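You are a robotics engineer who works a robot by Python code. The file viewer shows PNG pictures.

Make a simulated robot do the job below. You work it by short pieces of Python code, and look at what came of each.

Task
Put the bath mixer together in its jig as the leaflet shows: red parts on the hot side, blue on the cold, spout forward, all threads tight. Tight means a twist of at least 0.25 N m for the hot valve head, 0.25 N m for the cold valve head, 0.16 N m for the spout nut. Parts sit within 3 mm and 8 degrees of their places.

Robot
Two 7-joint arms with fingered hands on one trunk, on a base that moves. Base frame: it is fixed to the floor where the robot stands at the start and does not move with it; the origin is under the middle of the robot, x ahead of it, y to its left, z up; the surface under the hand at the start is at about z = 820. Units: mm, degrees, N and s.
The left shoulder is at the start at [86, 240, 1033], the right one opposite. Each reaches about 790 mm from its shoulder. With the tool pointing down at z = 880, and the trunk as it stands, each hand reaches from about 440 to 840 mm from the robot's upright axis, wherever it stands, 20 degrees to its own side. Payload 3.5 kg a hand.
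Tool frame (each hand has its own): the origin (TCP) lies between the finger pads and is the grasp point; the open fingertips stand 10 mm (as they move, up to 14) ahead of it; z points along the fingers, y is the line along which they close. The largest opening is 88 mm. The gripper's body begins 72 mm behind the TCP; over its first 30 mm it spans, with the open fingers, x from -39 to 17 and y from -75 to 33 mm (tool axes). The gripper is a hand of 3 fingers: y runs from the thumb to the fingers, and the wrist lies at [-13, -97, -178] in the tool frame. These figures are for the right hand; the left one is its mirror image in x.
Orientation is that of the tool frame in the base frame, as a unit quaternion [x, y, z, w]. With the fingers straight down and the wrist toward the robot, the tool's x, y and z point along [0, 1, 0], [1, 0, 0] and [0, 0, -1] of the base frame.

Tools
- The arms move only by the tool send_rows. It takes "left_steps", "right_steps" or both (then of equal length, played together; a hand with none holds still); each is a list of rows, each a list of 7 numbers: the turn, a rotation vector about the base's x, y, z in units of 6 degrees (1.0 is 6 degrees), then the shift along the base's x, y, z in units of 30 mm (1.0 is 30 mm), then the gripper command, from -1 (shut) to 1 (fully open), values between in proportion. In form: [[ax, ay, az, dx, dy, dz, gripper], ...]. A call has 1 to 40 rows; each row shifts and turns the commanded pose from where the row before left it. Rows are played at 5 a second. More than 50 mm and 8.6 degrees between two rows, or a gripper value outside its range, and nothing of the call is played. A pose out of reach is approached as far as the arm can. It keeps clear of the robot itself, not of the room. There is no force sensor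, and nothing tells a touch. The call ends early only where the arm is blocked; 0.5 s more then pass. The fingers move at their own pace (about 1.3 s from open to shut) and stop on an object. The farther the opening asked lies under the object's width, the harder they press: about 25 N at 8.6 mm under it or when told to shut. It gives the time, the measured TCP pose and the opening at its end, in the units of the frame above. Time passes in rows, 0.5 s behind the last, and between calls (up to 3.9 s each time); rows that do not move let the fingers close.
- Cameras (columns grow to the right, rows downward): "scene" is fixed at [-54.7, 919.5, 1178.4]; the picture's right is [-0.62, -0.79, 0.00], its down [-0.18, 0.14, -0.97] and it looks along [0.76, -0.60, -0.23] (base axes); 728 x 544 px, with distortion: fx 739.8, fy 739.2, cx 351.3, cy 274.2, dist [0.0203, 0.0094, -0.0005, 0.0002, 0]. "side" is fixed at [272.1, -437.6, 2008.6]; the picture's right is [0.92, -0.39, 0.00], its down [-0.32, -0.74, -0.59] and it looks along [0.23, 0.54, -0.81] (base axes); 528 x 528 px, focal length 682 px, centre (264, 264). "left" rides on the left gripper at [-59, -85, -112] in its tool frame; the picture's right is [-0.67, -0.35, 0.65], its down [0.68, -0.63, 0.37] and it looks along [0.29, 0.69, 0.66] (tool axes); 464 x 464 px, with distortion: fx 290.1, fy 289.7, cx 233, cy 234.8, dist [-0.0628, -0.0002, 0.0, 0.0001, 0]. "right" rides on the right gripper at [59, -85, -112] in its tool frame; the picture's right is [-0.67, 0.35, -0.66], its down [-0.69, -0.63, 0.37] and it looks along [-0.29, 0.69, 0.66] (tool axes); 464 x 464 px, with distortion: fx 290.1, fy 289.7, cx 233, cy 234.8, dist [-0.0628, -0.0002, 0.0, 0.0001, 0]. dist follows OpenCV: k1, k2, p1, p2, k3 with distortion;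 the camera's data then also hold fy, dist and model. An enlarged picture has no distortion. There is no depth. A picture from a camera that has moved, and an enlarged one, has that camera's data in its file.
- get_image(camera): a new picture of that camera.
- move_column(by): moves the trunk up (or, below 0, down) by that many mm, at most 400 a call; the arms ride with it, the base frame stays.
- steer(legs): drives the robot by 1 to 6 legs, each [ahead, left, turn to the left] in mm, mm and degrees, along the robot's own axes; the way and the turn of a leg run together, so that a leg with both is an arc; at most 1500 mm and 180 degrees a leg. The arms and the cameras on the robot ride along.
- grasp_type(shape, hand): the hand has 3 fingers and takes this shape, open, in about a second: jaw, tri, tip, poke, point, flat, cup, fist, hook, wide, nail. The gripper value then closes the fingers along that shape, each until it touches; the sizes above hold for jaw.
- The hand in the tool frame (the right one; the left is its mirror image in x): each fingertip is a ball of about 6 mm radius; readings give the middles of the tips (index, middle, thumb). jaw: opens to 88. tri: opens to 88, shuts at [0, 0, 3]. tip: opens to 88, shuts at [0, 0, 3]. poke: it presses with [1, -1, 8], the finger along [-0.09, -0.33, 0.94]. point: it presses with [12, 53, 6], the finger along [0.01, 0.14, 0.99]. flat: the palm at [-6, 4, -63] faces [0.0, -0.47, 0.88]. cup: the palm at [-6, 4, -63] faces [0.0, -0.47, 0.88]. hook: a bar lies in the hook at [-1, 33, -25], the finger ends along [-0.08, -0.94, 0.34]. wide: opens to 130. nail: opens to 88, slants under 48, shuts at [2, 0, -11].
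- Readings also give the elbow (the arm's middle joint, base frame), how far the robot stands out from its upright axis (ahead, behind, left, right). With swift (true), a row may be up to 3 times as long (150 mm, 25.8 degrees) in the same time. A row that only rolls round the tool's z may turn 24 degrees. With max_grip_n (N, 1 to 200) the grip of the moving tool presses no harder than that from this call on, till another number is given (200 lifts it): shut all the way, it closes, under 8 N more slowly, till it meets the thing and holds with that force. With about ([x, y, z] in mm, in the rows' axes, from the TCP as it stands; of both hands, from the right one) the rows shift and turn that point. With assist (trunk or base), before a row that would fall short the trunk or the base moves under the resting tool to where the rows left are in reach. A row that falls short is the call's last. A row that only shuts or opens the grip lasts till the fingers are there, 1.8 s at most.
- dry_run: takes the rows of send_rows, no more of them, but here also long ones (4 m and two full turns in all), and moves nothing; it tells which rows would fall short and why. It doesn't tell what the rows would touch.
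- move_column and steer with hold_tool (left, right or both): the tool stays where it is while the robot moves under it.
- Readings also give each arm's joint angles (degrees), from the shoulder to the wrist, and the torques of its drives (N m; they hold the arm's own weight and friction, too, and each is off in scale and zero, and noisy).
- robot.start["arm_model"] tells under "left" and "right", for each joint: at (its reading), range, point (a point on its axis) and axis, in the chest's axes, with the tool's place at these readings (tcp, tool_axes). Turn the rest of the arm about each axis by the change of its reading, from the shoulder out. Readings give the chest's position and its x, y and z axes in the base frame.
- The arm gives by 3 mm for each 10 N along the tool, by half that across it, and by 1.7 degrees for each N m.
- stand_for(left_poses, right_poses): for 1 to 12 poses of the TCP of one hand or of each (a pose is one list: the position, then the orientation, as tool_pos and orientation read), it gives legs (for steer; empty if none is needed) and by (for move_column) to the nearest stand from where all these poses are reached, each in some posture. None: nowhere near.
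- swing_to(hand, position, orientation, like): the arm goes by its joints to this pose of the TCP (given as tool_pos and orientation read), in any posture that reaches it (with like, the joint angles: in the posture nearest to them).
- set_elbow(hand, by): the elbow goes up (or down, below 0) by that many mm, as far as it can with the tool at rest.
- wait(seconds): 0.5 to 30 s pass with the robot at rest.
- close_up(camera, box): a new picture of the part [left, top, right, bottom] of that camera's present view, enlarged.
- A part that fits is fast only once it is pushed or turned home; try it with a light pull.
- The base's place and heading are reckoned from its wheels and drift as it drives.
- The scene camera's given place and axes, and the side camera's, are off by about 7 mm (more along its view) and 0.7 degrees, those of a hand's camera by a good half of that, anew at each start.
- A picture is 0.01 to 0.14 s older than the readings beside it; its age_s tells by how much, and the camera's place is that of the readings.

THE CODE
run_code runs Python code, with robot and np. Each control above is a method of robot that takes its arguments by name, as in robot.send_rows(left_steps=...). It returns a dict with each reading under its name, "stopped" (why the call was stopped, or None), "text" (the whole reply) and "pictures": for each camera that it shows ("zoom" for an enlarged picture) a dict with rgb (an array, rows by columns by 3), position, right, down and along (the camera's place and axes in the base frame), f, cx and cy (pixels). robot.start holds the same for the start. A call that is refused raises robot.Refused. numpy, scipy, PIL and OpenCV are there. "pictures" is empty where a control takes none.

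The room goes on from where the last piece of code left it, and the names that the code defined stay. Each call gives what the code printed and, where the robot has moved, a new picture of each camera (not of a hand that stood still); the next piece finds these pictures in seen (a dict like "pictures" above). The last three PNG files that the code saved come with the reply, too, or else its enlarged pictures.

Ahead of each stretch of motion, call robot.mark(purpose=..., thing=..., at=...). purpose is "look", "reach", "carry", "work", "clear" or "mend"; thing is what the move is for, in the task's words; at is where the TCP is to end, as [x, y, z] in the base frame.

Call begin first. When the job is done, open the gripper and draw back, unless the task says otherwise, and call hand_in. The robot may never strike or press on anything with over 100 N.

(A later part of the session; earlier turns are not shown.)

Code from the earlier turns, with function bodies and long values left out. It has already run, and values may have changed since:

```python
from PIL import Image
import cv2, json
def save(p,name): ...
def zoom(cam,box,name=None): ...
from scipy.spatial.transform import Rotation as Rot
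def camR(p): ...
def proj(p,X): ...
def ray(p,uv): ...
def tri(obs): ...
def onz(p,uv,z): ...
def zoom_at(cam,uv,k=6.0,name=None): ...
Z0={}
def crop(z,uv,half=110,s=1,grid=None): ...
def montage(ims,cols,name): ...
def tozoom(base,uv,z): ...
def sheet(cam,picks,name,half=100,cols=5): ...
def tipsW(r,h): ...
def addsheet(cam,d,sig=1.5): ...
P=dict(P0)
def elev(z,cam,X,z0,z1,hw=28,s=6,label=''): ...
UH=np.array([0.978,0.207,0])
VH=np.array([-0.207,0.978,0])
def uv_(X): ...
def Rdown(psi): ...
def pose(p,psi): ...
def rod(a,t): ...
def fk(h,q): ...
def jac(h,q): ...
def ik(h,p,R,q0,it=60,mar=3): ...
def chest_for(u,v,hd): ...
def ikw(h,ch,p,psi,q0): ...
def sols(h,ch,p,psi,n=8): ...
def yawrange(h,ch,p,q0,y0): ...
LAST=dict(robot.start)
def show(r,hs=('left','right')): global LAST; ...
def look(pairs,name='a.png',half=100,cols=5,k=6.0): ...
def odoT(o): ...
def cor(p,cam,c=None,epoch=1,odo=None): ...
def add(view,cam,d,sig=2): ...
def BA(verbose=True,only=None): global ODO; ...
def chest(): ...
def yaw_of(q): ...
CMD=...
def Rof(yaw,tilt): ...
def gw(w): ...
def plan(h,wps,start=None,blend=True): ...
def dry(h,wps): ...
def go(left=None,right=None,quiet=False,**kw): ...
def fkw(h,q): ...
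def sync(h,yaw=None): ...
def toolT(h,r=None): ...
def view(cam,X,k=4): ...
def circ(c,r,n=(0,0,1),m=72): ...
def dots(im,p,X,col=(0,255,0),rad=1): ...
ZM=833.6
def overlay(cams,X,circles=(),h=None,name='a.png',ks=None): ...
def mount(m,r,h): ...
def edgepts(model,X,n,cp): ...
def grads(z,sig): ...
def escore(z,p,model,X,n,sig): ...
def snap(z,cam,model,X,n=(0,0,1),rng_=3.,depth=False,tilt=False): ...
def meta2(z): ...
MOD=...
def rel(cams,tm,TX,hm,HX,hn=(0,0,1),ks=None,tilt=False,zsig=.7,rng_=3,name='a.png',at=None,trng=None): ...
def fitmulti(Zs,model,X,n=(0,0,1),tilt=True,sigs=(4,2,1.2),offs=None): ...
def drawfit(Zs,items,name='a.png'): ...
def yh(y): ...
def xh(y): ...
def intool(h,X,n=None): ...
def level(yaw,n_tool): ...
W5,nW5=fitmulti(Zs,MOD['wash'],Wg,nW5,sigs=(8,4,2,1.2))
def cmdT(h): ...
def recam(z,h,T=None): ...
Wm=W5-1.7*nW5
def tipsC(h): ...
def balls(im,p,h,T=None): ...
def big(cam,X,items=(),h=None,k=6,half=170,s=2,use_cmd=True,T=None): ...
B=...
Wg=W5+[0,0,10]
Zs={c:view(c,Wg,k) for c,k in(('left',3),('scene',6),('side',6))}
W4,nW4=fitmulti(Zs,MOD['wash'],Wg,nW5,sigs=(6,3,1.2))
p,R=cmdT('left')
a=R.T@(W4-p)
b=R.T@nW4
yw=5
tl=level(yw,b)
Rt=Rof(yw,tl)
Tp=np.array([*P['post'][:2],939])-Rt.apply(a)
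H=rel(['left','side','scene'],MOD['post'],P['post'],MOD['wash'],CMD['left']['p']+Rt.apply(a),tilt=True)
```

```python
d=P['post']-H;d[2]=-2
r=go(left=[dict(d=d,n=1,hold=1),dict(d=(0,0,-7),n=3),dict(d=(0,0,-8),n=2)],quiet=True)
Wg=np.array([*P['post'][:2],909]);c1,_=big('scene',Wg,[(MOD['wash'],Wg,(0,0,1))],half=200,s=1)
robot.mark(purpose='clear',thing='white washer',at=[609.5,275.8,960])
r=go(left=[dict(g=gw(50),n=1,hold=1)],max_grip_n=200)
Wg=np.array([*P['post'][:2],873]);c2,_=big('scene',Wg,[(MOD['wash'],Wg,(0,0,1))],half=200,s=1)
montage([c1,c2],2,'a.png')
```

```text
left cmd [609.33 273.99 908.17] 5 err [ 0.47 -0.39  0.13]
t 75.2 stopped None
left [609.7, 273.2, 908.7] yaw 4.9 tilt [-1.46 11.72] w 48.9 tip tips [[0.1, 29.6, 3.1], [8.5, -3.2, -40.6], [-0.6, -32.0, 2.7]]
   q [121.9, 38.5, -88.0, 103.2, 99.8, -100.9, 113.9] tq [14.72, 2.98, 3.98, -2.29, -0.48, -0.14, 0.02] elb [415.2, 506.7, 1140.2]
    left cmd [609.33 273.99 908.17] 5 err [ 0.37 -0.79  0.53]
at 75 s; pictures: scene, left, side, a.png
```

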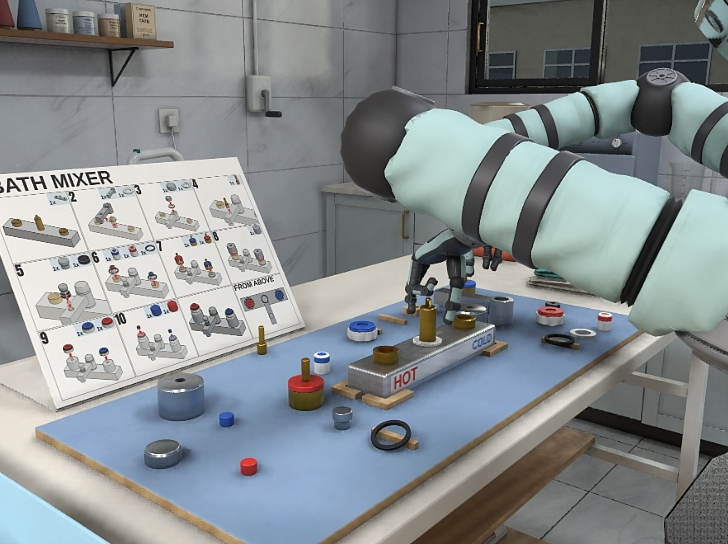

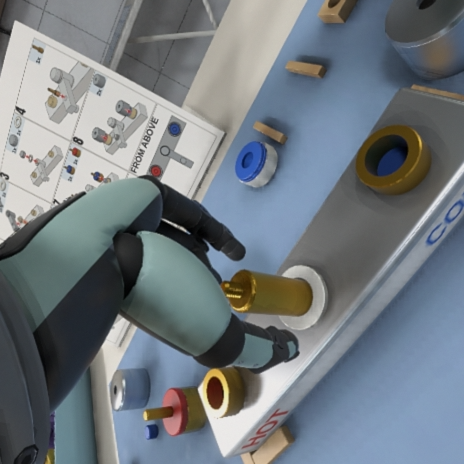

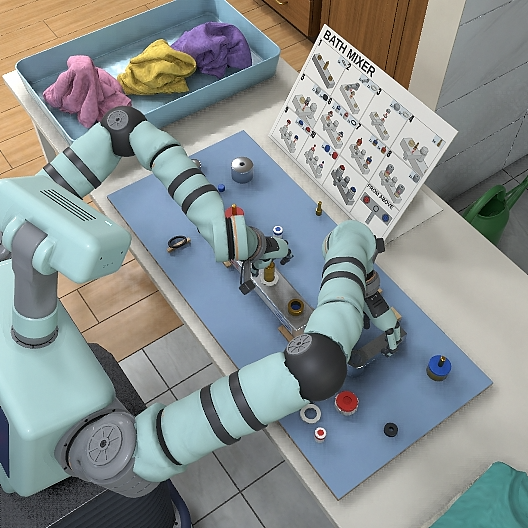

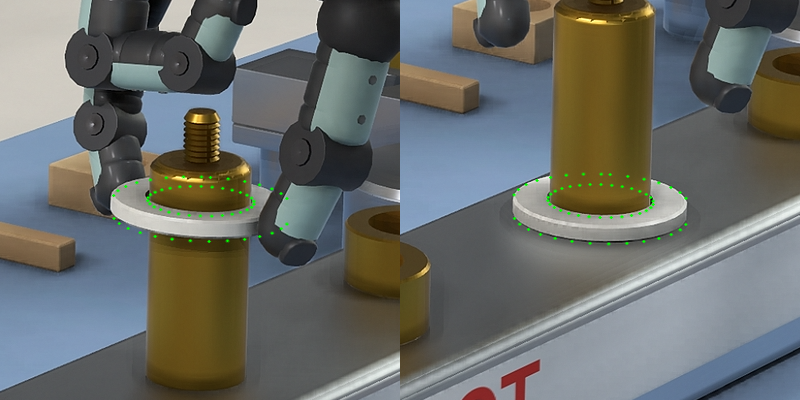

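```python
print(LAST['right_tool_pos'],LAST['right_orientation'],CMD['right'])
sa=(P['shole']-P['hub'])*[1,1,0];print(np.linalg.norm(sa));sa/=np.linalg.norm(sa);sb=np.cross([0,0,1],sa);print(np.degrees(np.arctan2(sa[1],sa[0])))
def plan_view(z,cam,X,zz,a,hw=(80,40),s=6,epoch=1):
    p=cor(meta2(z),cam,epoch=epoch);b=np.cross([0,0,1],a);U,V=np.meshgrid(np.arange(-hw[0],hw[0],1/s),np.arange(hw[1],-hw[1],-1/s))
    W=np.array([X[0],X[1],zz])+U[...,None]*a+V[...,None]*b;uv=(proj(p,W.reshape(-1,3))-.5).reshape(U.shape+(2,)).astype(np.float32)
    im=cv2.remap(z['rgb'],uv[...,0],uv[...,1],cv2.INTER_CUBIC);ov=im.copy()
    for u in range(-hw[0]//10*10,hw[0],10): cv2.line(ov,((u+hw[0])*s,0),((u+hw[0])*s,2*hw[1]*s),(255,0,255) if u==0 else (0,255,0),1)
    for v in range(-hw[1]//10*10,hw[1],10): cv2.line(ov,(0,(hw[1]-v)*s),(2*hw[0]*s,(hw[1]-v)*s),(255,0,255) if v==0 else (0,255,0),1)
    return cv2.addWeighted(im,.7,ov,.3,0)
Xc=P['hub']+50*sa
zr=view('right',Xc,1.8)
ims=[plan_view(zr,'right',Xc,869.3,sa,hw=(80,30)),plan_view(Z0['hub','side'],'side',Xc,869.3,sa,hw=(80,30))]
montage(ims,1,'a.png')
zs=Z0['shole','scene'];p=cor(meta2(zs),'scene');U,Zz=np.meshgrid(np.arange(-30,130,1/6),np.arange(880,825,-1/6));W=P['hub']*[1,1,0]+13*sb+U[...,None]*sa+Zz[...,None]*np.array([0,0,1]);uv=proj(p,W.reshape(-1,3)).reshape(U.shape+(2,)).astype(np.float32)
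im=cv2.remap(zs['rgb'],uv[...,0],uv[...,1],cv2.INTER_CUBIC)
for zz in range(830,880,10): cv2.line(im,(0,(880-zz)*6),(960,(880-zz)*6),(0,255,0),1)
Image.fromarray(im).save('b.png')
```

```text
[725.9, 49.0, 915.9] [0.994, 0.107, 0.0, 0.002] {'p': array([726.1,  50.4, 917.3]), 'yaw': -77.82622289548674, 'tilt': array([-0.33, -0.15,  0.  ]), 'g': 0.045454545454545414}
80.14676178450627
12.11555565145888
at 75 s; pictures: a.png, b.png
```

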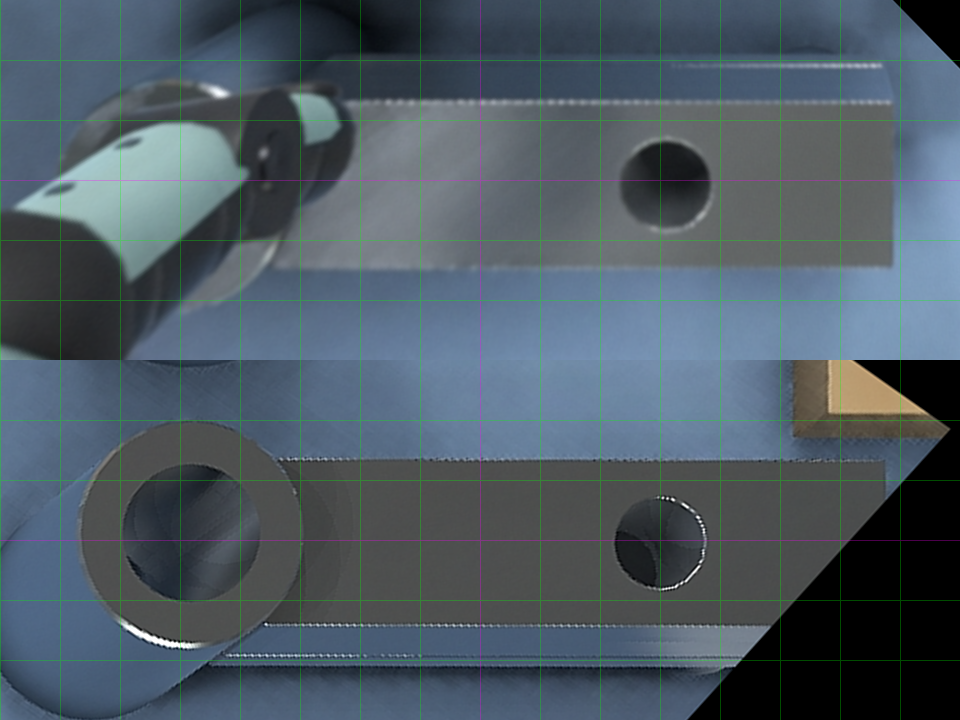

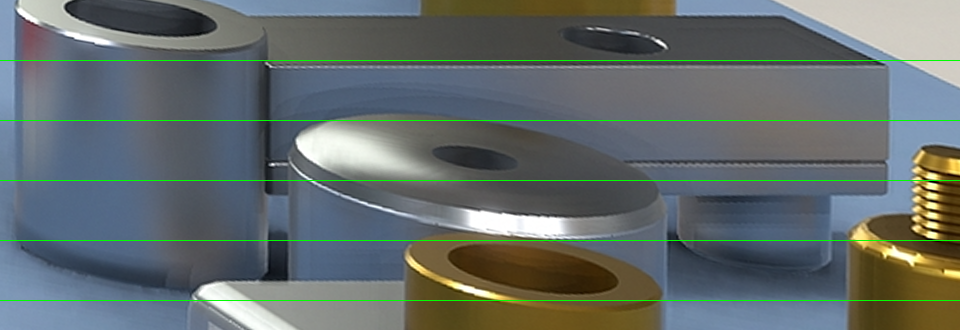

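```python
CMD['right'].update(p=np.array([726.65,49.36,915.]),yaw=-78,tilt=np.zeros(3))
G=P['hub']+47*sa;G[2]=862
robot.mark(purpose='reach',thing='spout',at=list(map(float,G)))
r=go(left=[dict(d=(0,0,50),n=2,via=1),dict(p=[565,600,1000],yaw=0,tilt=(0,0,0),g=gw(56),n=8)],
     right=[dict(p=G+[0,0,12],yaw=-77.9,n=3),dict(p=G,n=2,hold=5)])
Zs=overlay(['right','scene'],G,[(P['shole'],7.7),(P['hub'],11.5)],'right')
```

```text
t 78.4 stopped None
left [563.0, 601.2, 998.3] yaw -0.0 tilt [0.08 0.08] w 55.5 tip tips [[-0.5, 32.7, 2.3], [8.5, -3.2, -40.6], [-0.5, -34.7, 3.6]]
   q [103.6, 96.0, -69.3, 106.3, 114.2, -76.0, 48.0] tq [10.26, 1.8, 4.11, -2.09, -0.08, 0.15, 0.06] elb [192.0, 698.8, 1128.6]
right [730.2, 52.2, 861.8] yaw -77.7 tilt [ 0.04 -0.34] w 45.6 jaw tips [[4.8, 29.0, 3.1], [-9.5, 28.6, 3.3], [0.4, -28.5, 2.7]]
   q [122.2, 48.8, -112.9, 79.6, -126.1, 116.0, -79.4] tq [15.68, 2.35, 4.61, -1.6, -0.22, -0.12, 0.18] elb [524.6, -71.8, 1142.2]
    left cmd [ 565.  600. 1000.] 0 err [-2.   1.2 -1.7]
    right cmd [730.9   52.51 862.  ] -77.9 err [-0.7  -0.31 -0.2 ]
at 78 s; pictures: scene, right, left, side, a.png
```

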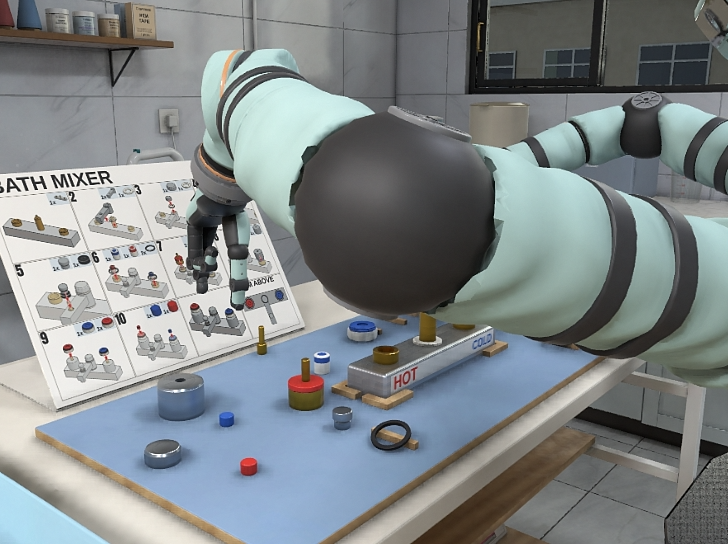

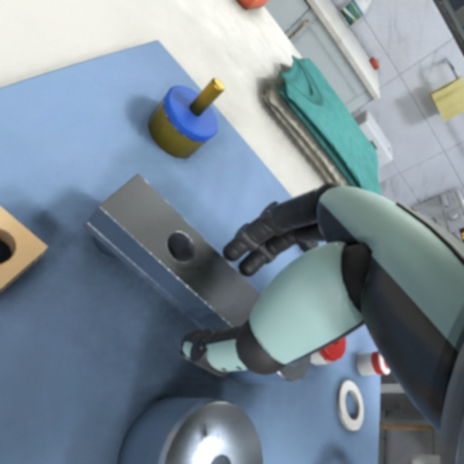

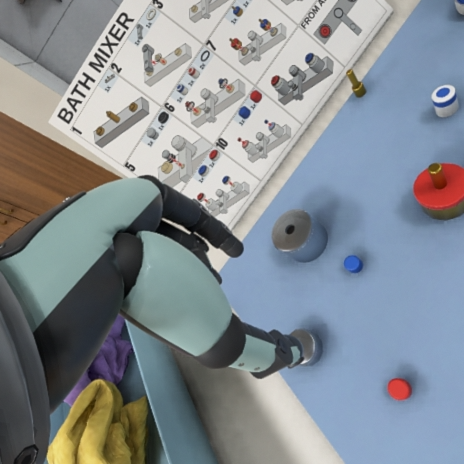

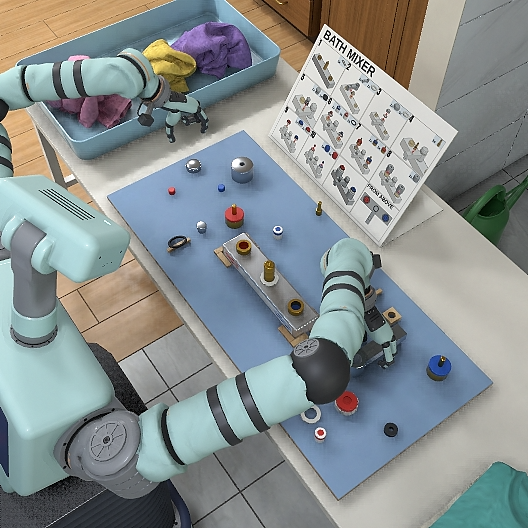

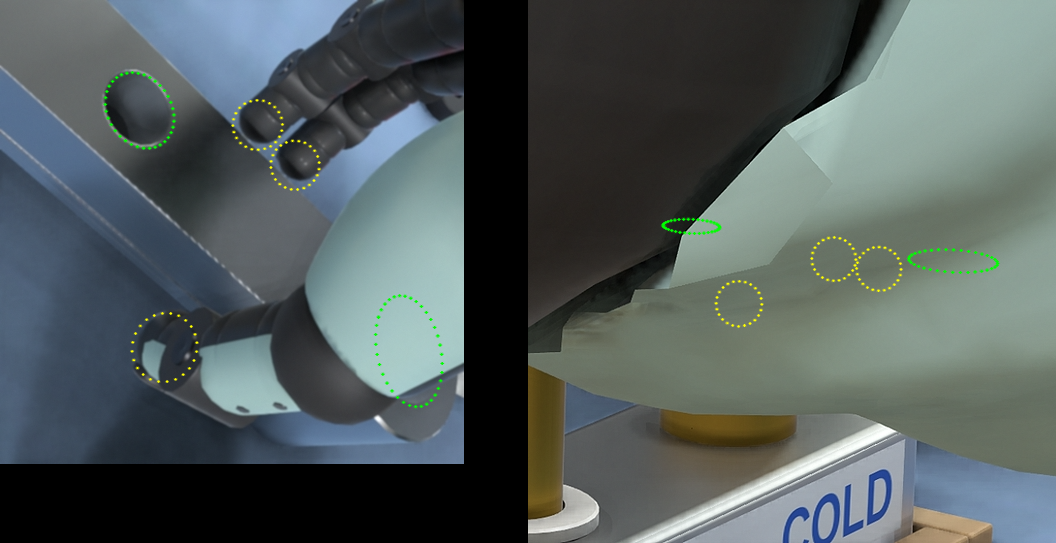

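```python
r=go(right=[dict(g=-1,n=1)],max_grip_n=200)
bd=np.degrees(np.arctan2(*(P['hot']-P['cold'])[[1,0]]))-90;print('body dir',bd)
UH=yh(bd);VH=xh(bd)
yw=-77.9-180+(bd-12.1)
Gp=P['post']-47*UH;Gp[2]=862+(933.5-833.6)
path=[dict(d=(0,0,12),n=1),dict(d=(0,0,50),dyaw=-8,n=2,via=1),dict(p=[680,110,972],yaw=-140,n=7,via=1),dict(p=Gp+[0,0,10],yaw=yw,n=14),dict(p=Gp,n=1,hold=1)]
dry('right',path)
robot.mark(purpose='carry',thing='spout',at=list(map(float,Gp-[0,0,61])))
r=go(right=path)
```

```text
t 80.0 stopped None
right [730.4, 52.4, 861.5] yaw -77.7 tilt [ 0.04 -0.34] w 21.5 jaw tips [[5.2, 15.8, 3.4], [-10.3, 16.9, 2.9], [0.1, -18.1, 1.8]]
   q [122.2, 48.8, -112.9, 79.6, -126.1, 116.0, -79.4] tq [16.52, 2.22, 4.35, -1.72, -0.18, -0.01, 0.13] elb [524.6, -71.8, 1142.2]
    right cmd [730.9   52.51 862.  ] -77.9 err [-0.5  -0.11 -0.5 ]
body dir 12.0850303939457
26 every row is in reach
t 85.6 stopped None
right [561.4, 263.0, 962.3] yaw 102.3 tilt [0. 0.] w 0.0 jaw tips [[2.8, 0.4, 2.8], [-10.9, 1.8, 2.6], [-2.5, 3.3, 0.3]]
   q [108.1, 54.3, -68.7, 100.2, -85.2, 72.3, 138.0] tq [13.84, 2.76, 6.25, -0.7, 0.17, -0.3, 0.16] elb [528.8, -109.3, 1105.5]
    right cmd [563.58 265.96 961.9 ] -257.9 err [-2.18 -2.96  0.4 ]
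at 86 s; pictures: scene, right, side
```

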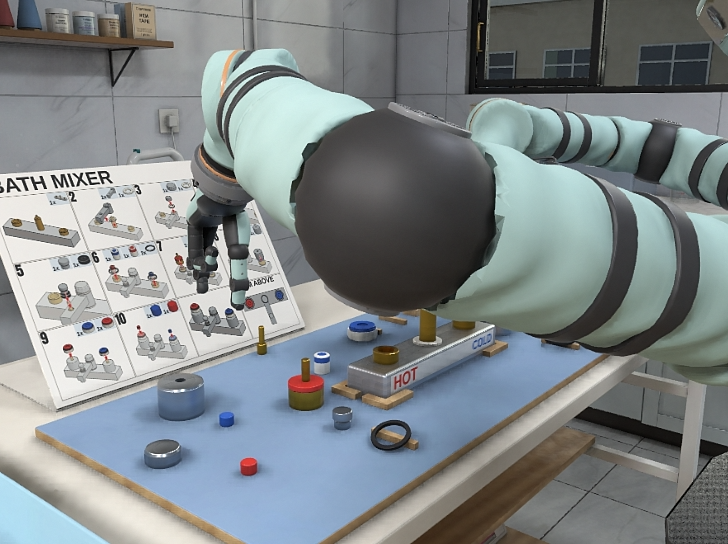

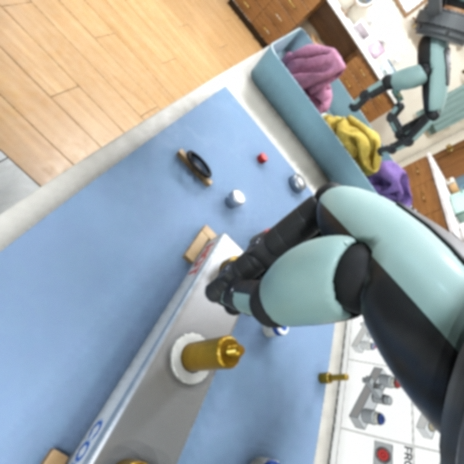

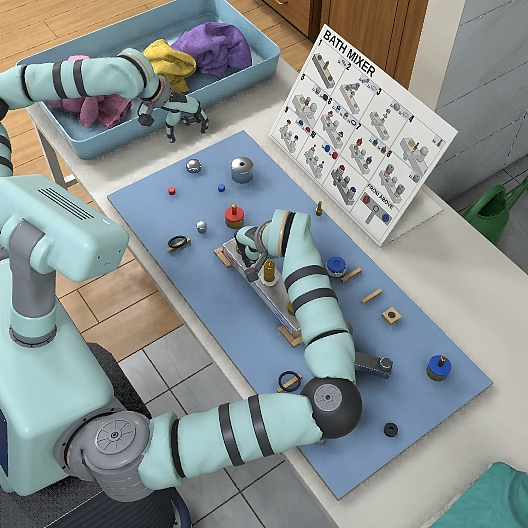

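```python
zoom('side',[310,300,430,420],'a.png')
zoom('scene',[440,280,640,360],'b.png')
print(r['text'][:200])
```

```text
time_s: 85.6
left_tool_pos: [562.8, 601.1, 998.4]
left_orientation: [0.707, 0.707, 0.0, 0.001]
left_width: 55.5
left_shape: tip
left_fingertips: [[-0.5, 32.7, 2.3], [8.5, -3.2, -40.6], [-0.5, -34.7, 3
at 88 s; pictures: a.png, b.png
```

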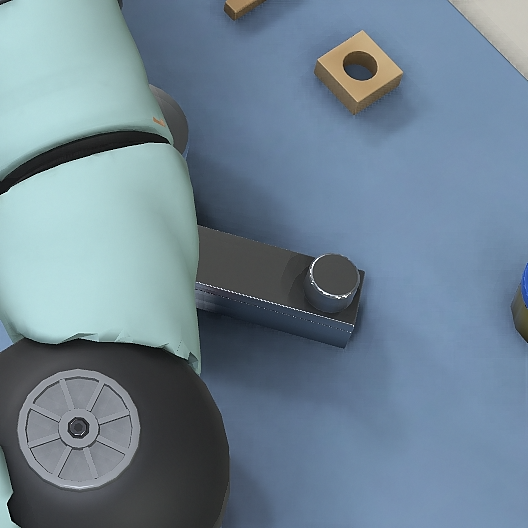

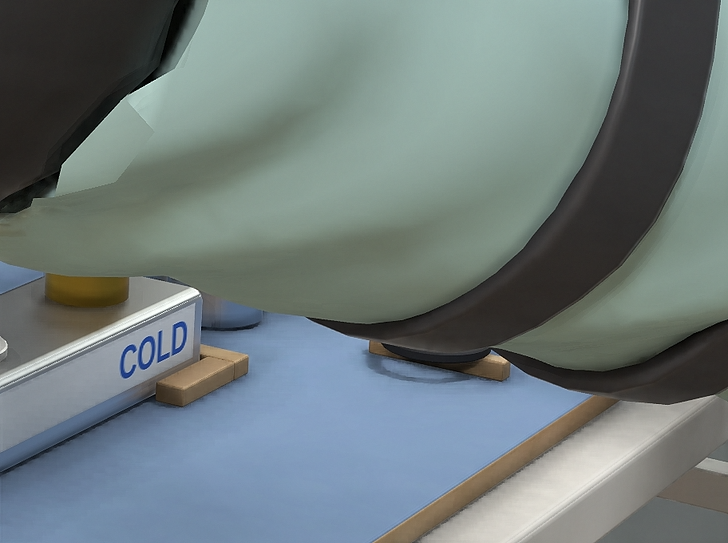

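```python
z=zoom('side',[310,300,430,420]);p=cor(meta2(z),'side')
N=onz(p,(335,275),ZM+36.5);print('nozzle',N,uv_(N))
a1=onz(p,(199,227),ZM+24);a2=onz(p,(365,271),ZM+22);a3=onz(p,(353,322),ZM+22);a4=onz(p,(197,280),ZM+24);print(a1,a2,a3,a4,np.degrees(np.arctan2(*(a3-a4)[[1,0]])))
sa2=(a3-a4)*[1,1,0];sa2/=np.linalg.norm(sa2);Hb=(a2+a3)/2-118*sa2;print('hub',Hb,uv_(Hb))
print(onz(p,(187,135),868),P['slvR'])
```

```text
nozzle [734.59  15.08 870.1 ] [  68. -281.  870.]
[696.72  63.57 857.6 ] [753.22  17.42 855.6 ] [736.42  -1.76 855.6 ] [683.92  41.2  857.6 ] -39.28786781663316
hub [653.49  82.55 855.6 ] [   3. -198.  856.]
[709.44 101.48 868.  ] [687.5  112.27 871.36]
at 90 s; pictures: 406_zoom.png
```

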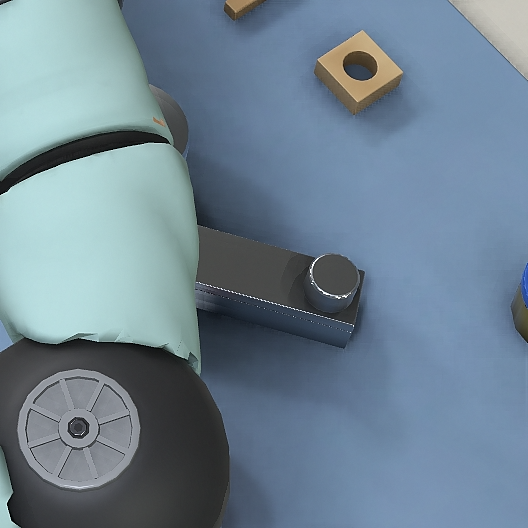

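```python
G=Hb+52*sa2;G[2]=900;yw=np.degrees(np.arctan2(sa2[1],sa2[0]))-90
robot.mark(purpose='mend',thing='spout',at=list(map(float,G)))
path=[dict(p=[660,100,955],yaw=yw-25,g=gw(46),n=13,via=1),dict(p=G,yaw=yw,n=4,hold=1)]
r=go(right=path)
zoom('side',[310,300,430,420],'a.png')
```

```text
t 94.0 stopped None
right [694.7, 48.8, 900.9] yaw -129.2 tilt [-0.18 -0.18] w 45.3 jaw tips [[4.6, 29.0, 3.1], [-10.1, 29.1, 2.4], [-1.0, -29.5, 2.8]]
   q [125.5, 43.7, -120.1, 62.8, -108.3, 138.7, -61.0] tq [16.68, 1.64, 3.7, -2.16, -0.06, -0.03, 0.19] elb [525.0, -41.0, 1155.2]
    right cmd [693.74  49.62 900.  ] -129.3 err [ 0.96 -0.82  0.9 ]
at 94 s; pictures: scene, right, side, a.png
```

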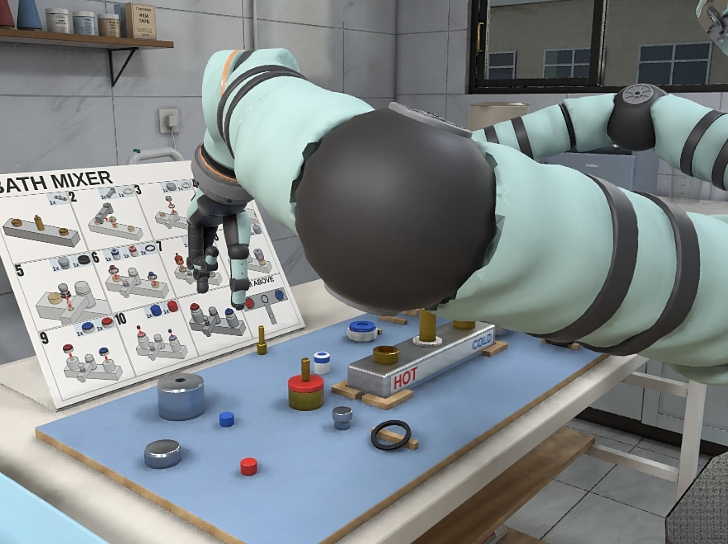

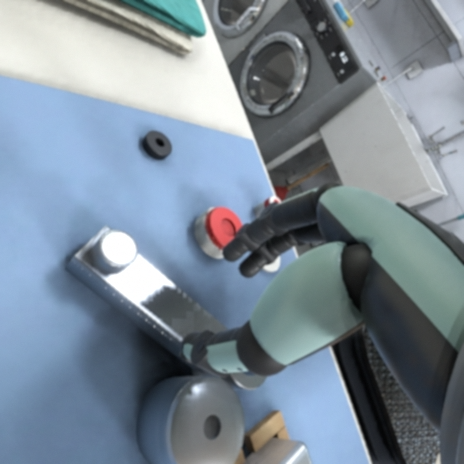

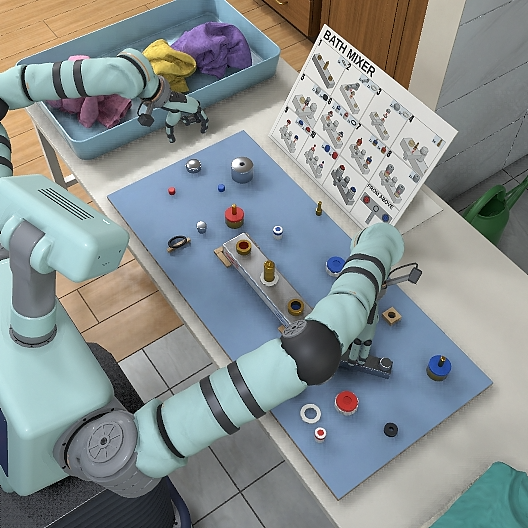

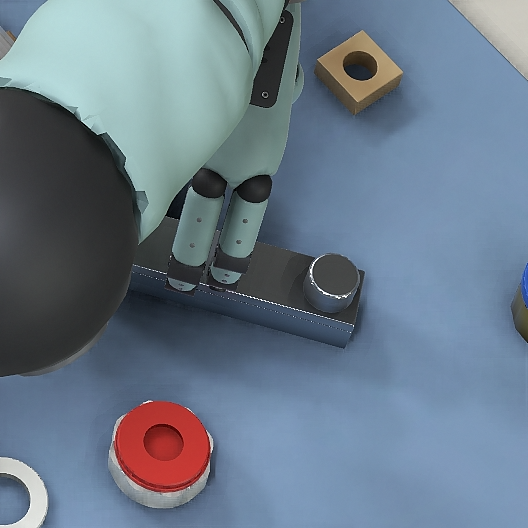

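```python
def seg(a,b,st=2.):
    a=np.array(a,float);b=np.array(b,float);n=max(2,int(np.linalg.norm(b-a)/st));return a+np.linspace(0,1,n)[:,None]*(b-a)
def spout_edges():
    E=[]
    for y in(-14,14):
        for z in(13.9,35.7): E.append(seg((14,y,z),(118,y,z)))
        E.append(seg((118,y,13.9),(118,y,35.7)))
    for z in(13.9,35.7): E.append(seg((118,-14,z),(118,14,z)))
    for c,rr in(((0,0,0),19),((0,0,39.8),19),((0,0,0),11.5),((0,0,39.8),11.5),((80,0,35.7),7.7),((104,0,0),10.5)): E.append(circ(c,rr,m=36))
    return np.vstack(E)
SE=spout_edges()
def sp_draw(Zs,R,t,name='a.png',h=None):
    ims=[]
    for c,z in Zs.items():
        p=cor(meta2(z),c.rstrip('0123456789'));im=z['rgb'].copy();dots(im,p,SE@R.T+t,rad=.8)
        if h: balls(im,p,h)
        ims.append(im)
    montage(ims,len(ims),name)
ang=np.degrees(np.arctan2(sa2[1],sa2[0]))
RS=(Rot.from_euler('z',ang,degrees=True)*Rot.from_euler('y',2.35,degrees=True)*Rot.from_euler('x',180,degrees=True)).as_matrix()
tS=np.array([Hb[0],Hb[1],ZM+.8])-RS@[0,0,39.8]
Zs={'right':recam(view('right',Hb+60*sa2,1.8),'right'),'side':view('side',Hb+60*sa2,6)}
sp_draw(Zs,RS,tS,h='right')
look([('right',n) for n in['slvR','hdlR','seal']]+[('side',n) for n in['hdlR','vhB','washR','cartR']],'b.png',half=80,k=3,cols=7)
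```

```text
at 94 s; pictures: a.png, b.png
```

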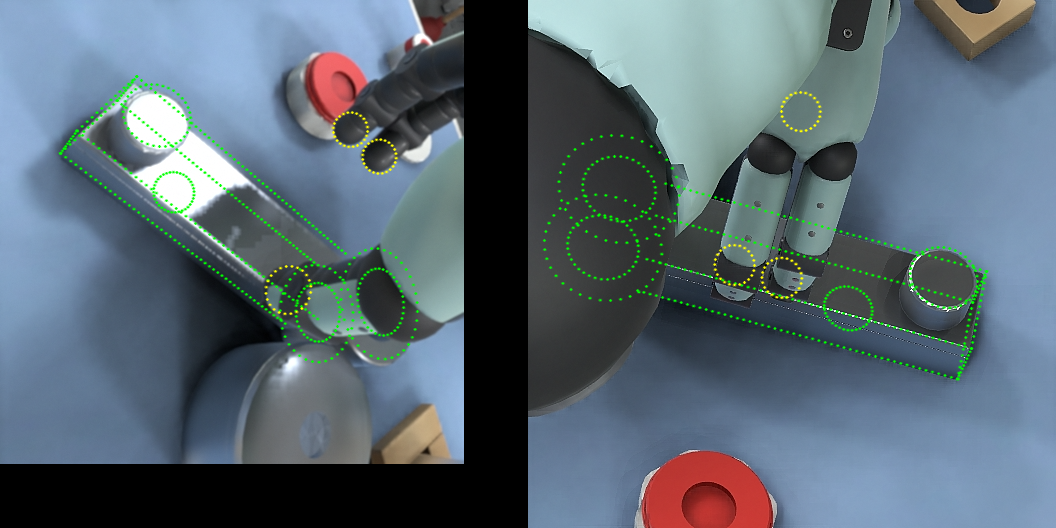

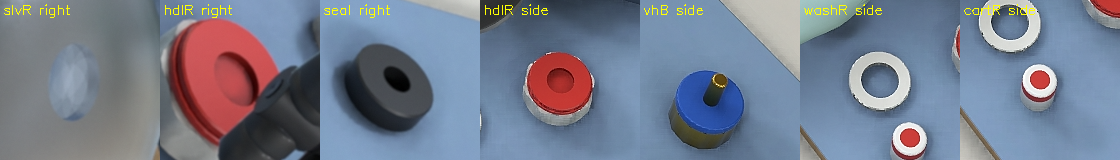

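```python
G=tS+RS@[49,0,25];G[2]=847
r=go(right=[dict(p=G+[0,0,10],n=3),dict(p=G,n=2),dict(g=gw(23),n=1,hold=2)],max_grip_n=200)
def hcrop(h,box=(60,170,330,400)): return zoom(h,box)['rgb']
seq=[hcrop('right')]
r=go(right=[dict(d=(0,0,6),n=2)]);seq.append(hcrop('right'));s1=view('side',G,6)['rgb']
r=show(robot.wait(seconds=1.0),['right']);seq.append(hcrop('right'));s2=view('side',G,6)['rgb']
montage(seq,3,'a.png');montage([s1,s2],2,'b.png')
```

```text
t 97.5 stopped None
right [690.9, 49.8, 849.3] yaw -129.3 tilt [-0.12 -0.32] w 22.9 jaw tips [[4.6, 17.7, 3.7], [-9.6, 17.3, 4.0], [0.3, -20.3, 3.1]]
   q [119.0, 43.3, -116.3, 64.1, -107.8, 132.2, -53.3] tq [16.57, 2.0, 3.38, -1.99, 0.01, 0.07, 0.14] elb [531.0, -43.4, 1124.3]
    right cmd [691.86  51.17 847.  ] -129.3 err [-0.96 -1.37  2.3 ]
t 98.4 stopped None
right [692.0, 48.3, 854.0] yaw -129.3 tilt [-0.18 -0.18] w 23.8 jaw tips [[4.6, 17.7, 3.7], [-8.9, 18.0, 2.8], [0.1, -20.0, 1.9]]
   q [119.6, 43.4, -116.7, 64.0, -107.8, 132.8, -54.1] tq [18.31, 3.31, 4.28, -2.01, -0.09, 0.16, 0.22] elb [532.1, -42.9, 1127.3]
    right cmd [691.86  51.17 853.  ] -129.3 err [ 0.14 -2.87  1.  ]
t 99.4 stopped None
right [692.0, 47.7, 854.5] yaw -129.3 tilt [-0.12 -0.32] w 24.5 jaw tips [[4.6, 16.9, 3.3], [-9.8, 17.2, 3.6], [0.1, -20.0, 1.9]]
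   q [119.7, 43.4, -116.7, 64.0, -107.8, 132.8, -54.1] tq [17.22, 2.79, 3.91, -2.04, -0.07, 0.11, 0.22] elb [532.1, -42.9, 1127.3]
at 99 s; pictures: scene, right, side, a.png, b.png
```

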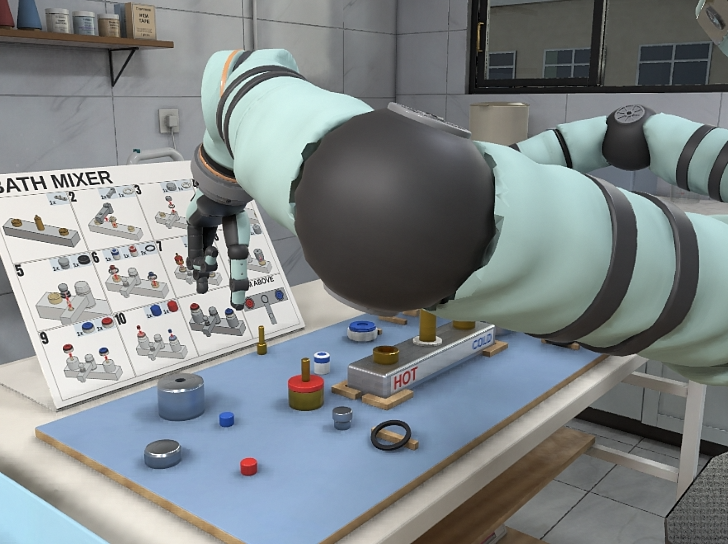

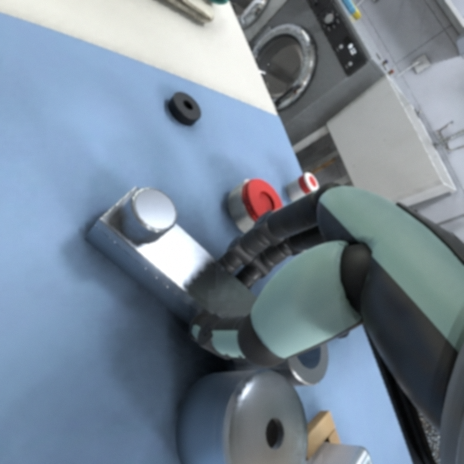

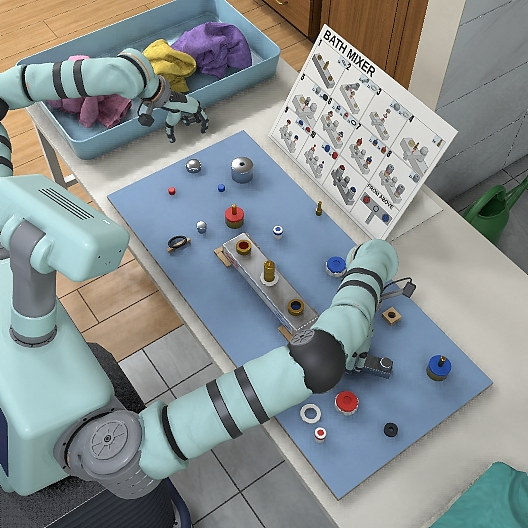

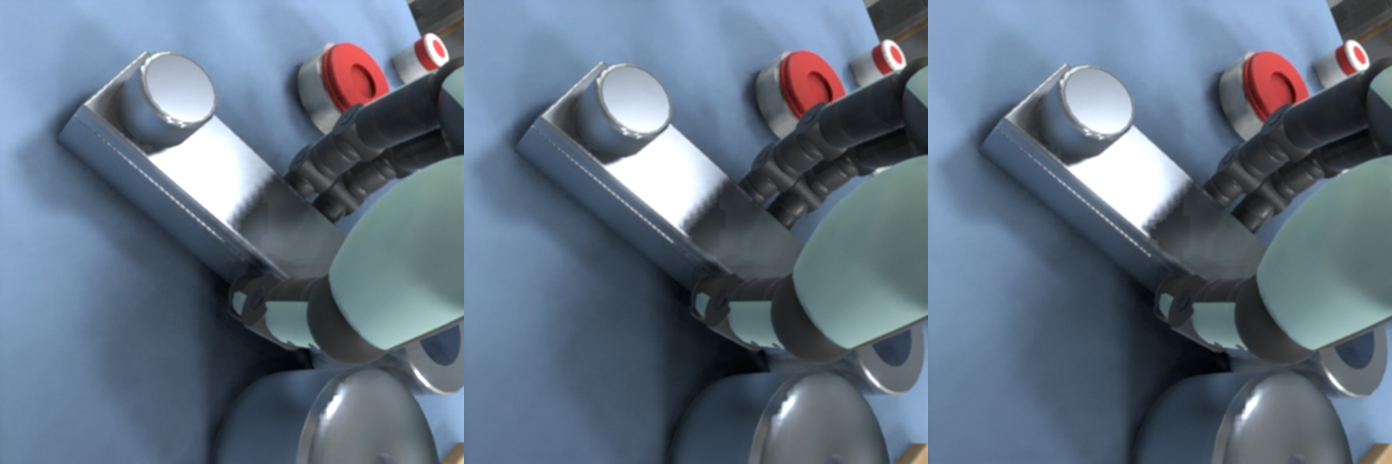

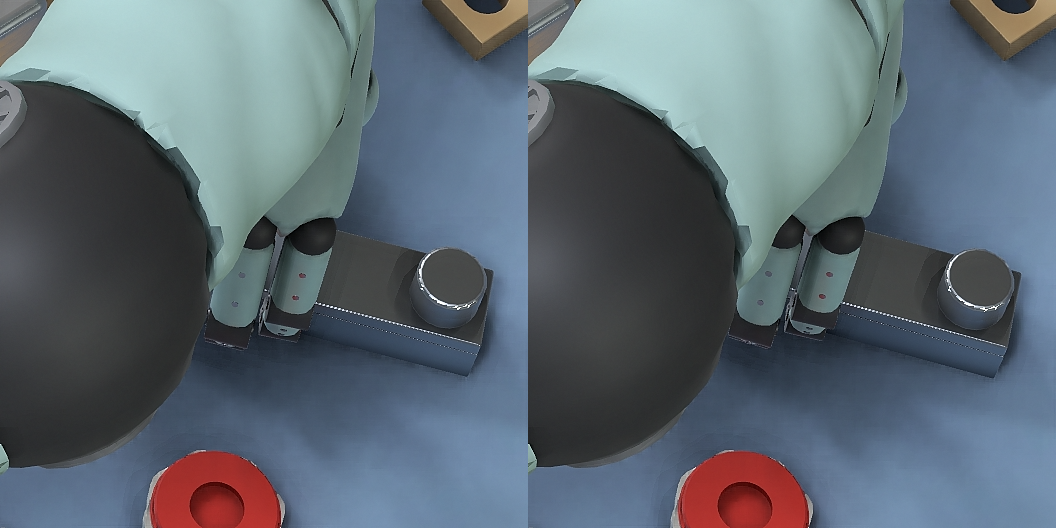

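```python
print(LAST['robot x, y, heading'],LAST['chest position'])
seq=[hcrop('right',(60,170,340,410))]
r=go(right=[dict(d=(0,0,10),n=2)]);seq.append(hcrop('right',(60,170,340,410)));s1=view('side',G,6)['rgb']
r=show(robot.wait(seconds=1.0),['right']);seq.append(hcrop('right',(60,170,340,410)));s2=view('side',G,6)['rgb']
montage(seq,3,'a.png');montage([s1,s2],2,'b.png')
```

```text
[74.7, 161.1, 12.2] [133.2, 175.3, 1038.1]
t 100.4 stopped None
right [690.6, 49.0, 865.2] yaw -129.3 tilt [-0.12 -0.32] w 22.9 jaw tips [[4.6, 16.9, 3.3], [-9.8, 17.2, 3.6], [-0.7, -18.3, 2.9]]
   q [121.1, 43.7, -117.4, 64.2, -107.7, 134.0, -55.2] tq [16.53, 1.91, 3.65, -2.18, -0.02, 0.04, 0.17] elb [530.4, -48.5, 1132.8]
    right cmd [691.86  51.17 863.  ] -129.3 err [-1.26 -2.17  2.2 ]
t 101.4 stopped None
right [690.6, 48.9, 865.2] yaw -129.3 tilt [-0.12 -0.32] w 22.0 jaw tips [[5.1, 17.9, 3.7], [-10.5, 18.0, 3.1], [-0.7, -18.3, 2.9]]
   q [121.1, 43.7, -117.4, 64.3, -107.7, 134.0, -55.2] tq [16.25, 2.15, 3.75, -2.02, -0.03, -0.01, 0.17] elb [530.4, -48.5, 1132.8]
at 101 s; pictures: scene, right, side, a.png, b.png
```

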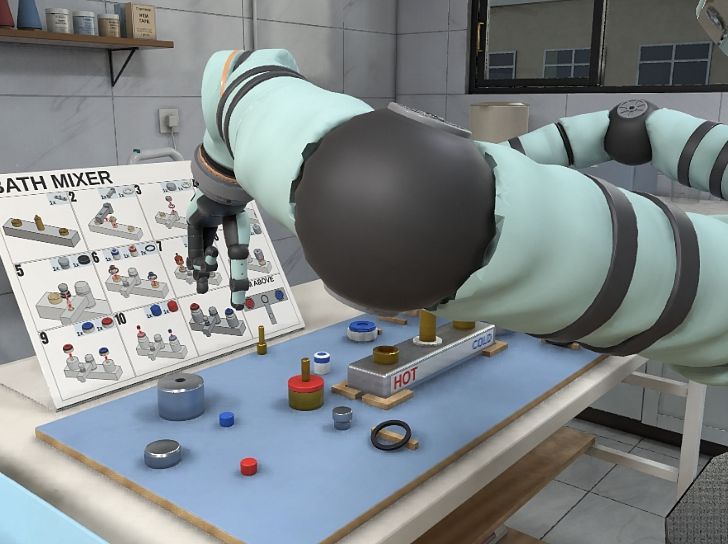

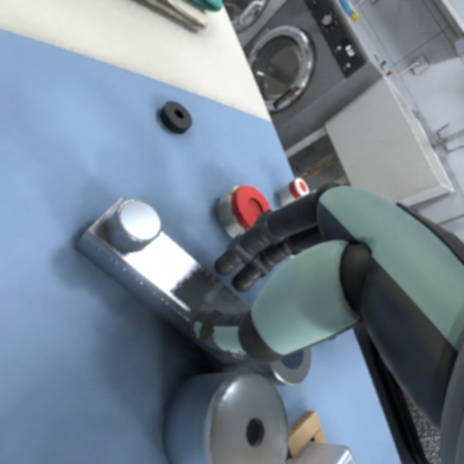

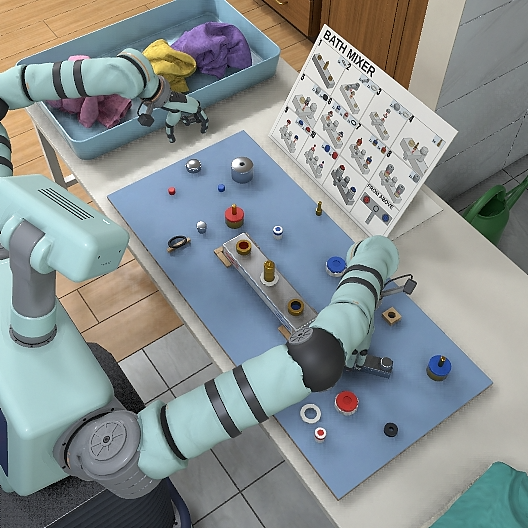

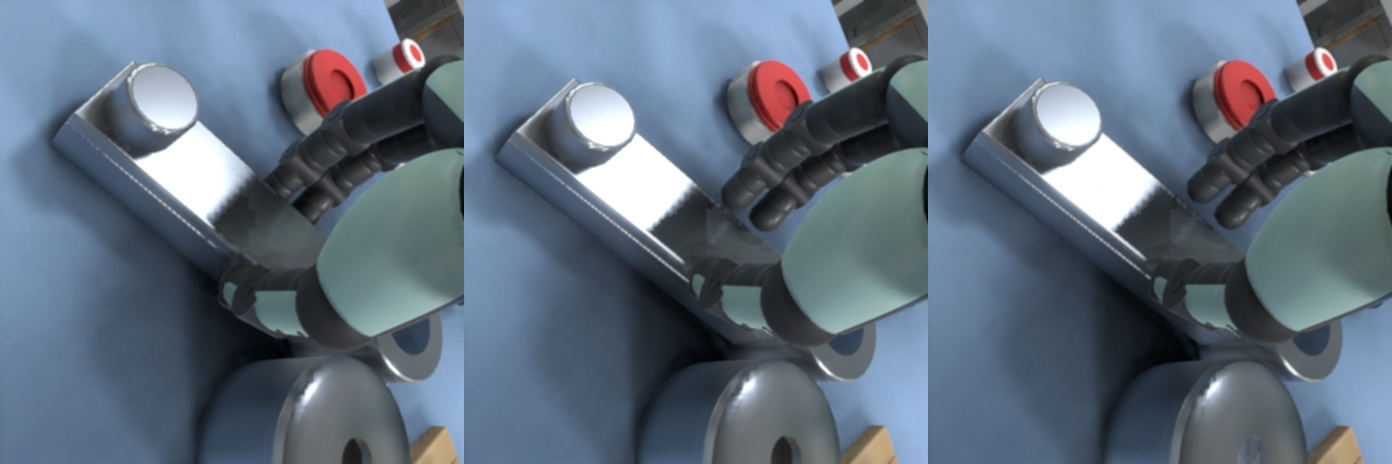

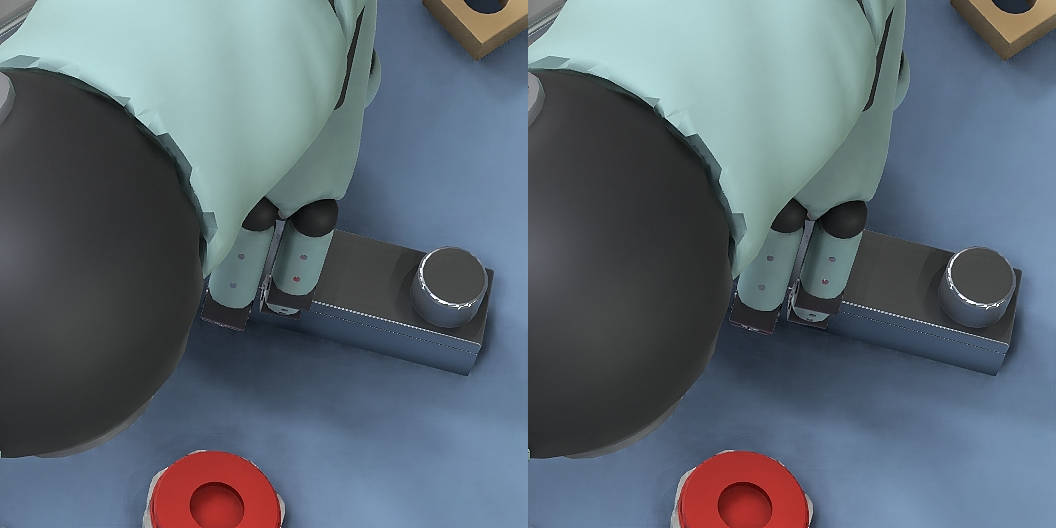

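```python
def JT(h,q):
    p,R,J,pts=jac(h,q);C=chest()[1];return np.vstack([C@J[:3]/1000,C@J[3:]]).T   # tau = JT @ wrench(base)
q=[119.6,43.4,-116.7,64.0,-107.8,132.8,-54.1];A=JT('right',q);print(A.round(3))
free=np.mean([[16.53,1.91,3.65,-2.18,-0.02,0.04,0.17],[16.25,2.15,3.75,-2.02,-0.03,-0.01,0.17]],0)
sg=np.array([.4,.3,.15,.1,.04,.04,.03])
for t in([18.31,3.31,4.28,-2.01,-0.09,0.16,0.22],[17.22,2.79,3.91,-2.04,-0.07,0.11,0.22],[16.57,2.0,3.38,-1.99,0.01,0.07,0.14]):
    d=np.array(t)-free;print(d,np.linalg.lstsq(A[:,:3]/sg[:,None],d/sg,rcond=None)[0])
```

```text
[[ 0.15  0.18  0.45  0.28 -0.92  0.28]
 [ 0.12 -0.36  0.12  0.28 -0.2  -0.94]
 [-0.01  0.32  0.12  0.95 -0.1   0.31]
 [-0.24  0.07 -0.11 -0.19  0.62  0.76]
 [-0.15  0.14 -0.02  0.65  0.66 -0.37]
 [-0.16  0.    0.05 -0.23  0.52 -0.82]
 [ 0.02 -0.03  0.01 -0.38 -0.47 -0.8 ]]
[ 1.92  1.28  0.58  0.09 -0.07  0.15  0.05] [-0.3  -0.15  2.91]
[ 0.83  0.76  0.21  0.06 -0.05  0.1   0.05] [-0.3  -0.38  1.46]
[ 0.18 -0.03 -0.32  0.11  0.04  0.06 -0.03] [-0.48 -0.38 -0.33]
at 101 s; pictures: none, as the robot has not moved
```

```python
def force(h,t,t0,q=None):
    A=JT(h,q or LAST[h+'_joint angles']);d=np.array(t)-t0;return np.linalg.lstsq(A[:,:3]/sg[:,None],d/sg,rcond=None)[0]
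G=tS+RS@[51,0,25];G[2]=844.5;G[:2]+=[0.5,1.0]
r=go(right=[dict(g=gw(44),n=2),dict(p=G,n=3),dict(g=-1,n=1,hold=2)],max_grip_n=60);print(force('right',r['right_joint torques'],free))
seq=[hcrop('right',(60,170,340,410))]
r=go(right=[dict(d=(0,0,6),n=3)]);seq.append(hcrop('right',(60,170,340,410)));print(force('right',r['right_joint torques'],free))
r=show(robot.wait(seconds=1.0),['right']);seq.append(hcrop('right',(60,170,340,410)));print(force('right',r['right_joint torques'],free))
montage(seq,3,'a.png')
```

```text
t 104.9 stopped None
right [694.5, 48.8, 845.3] yaw -129.3 tilt [-0.12 -0.32] w 20.7 jaw tips [[6.7, 16.1, 2.5], [-9.1, 17.2, 2.5], [-0.9, -18.3, 2.5]]
   q [118.5, 42.8, -116.6, 63.0, -107.6, 131.9, -53.7] tq [16.96, 2.6, 4.09, -1.95, -0.01, -0.04, 0.15] elb [531.5, -46.3, 1122.1]
    right cmd [693.9  50.9 844.5] -129.3 err [ 0.6 -2.1  0.8]
[0.29 0.6  0.24]
t 106.0 stopped None
right [694.7, 48.3, 851.0] yaw -129.3 tilt [-0.18 -0.18] w 19.5 jaw tips [[6.6, 15.1, 2.8], [-9.1, 17.2, 2.5], [-1.4, -18.4, 2.6]]
   q [119.3, 43.0, -116.9, 63.2, -107.6, 132.4, -54.3] tq [17.66, 2.48, 4.08, -2.41, 0.01, 0.2, 0.16] elb [532.0, -39.5, 1126.8]
    right cmd [693.9  50.9 850.5] -129.3 err [ 0.8 -2.6  0.5]
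[-0.33  0.22  2.96]
t 107.0 stopped None
right [693.7, 48.3, 851.0] yaw -129.3 tilt [-0.12 -0.32] w 20.3 jaw tips [[6.6, 15.1, 2.8], [-9.1, 17.2, 2.5], [-0.5, -18.9, 2.2]]
   q [119.2, 42.9, -116.9, 63.0, -107.6, 132.5, -54.3] tq [17.74, 2.93, 4.06, -2.36, -0.1, 0.13, 0.18] elb [532.5, -43.8, 1122.7]
[-0.01 -0.14  2.79]
at 107 s; pictures: scene, right, side, a.png
```

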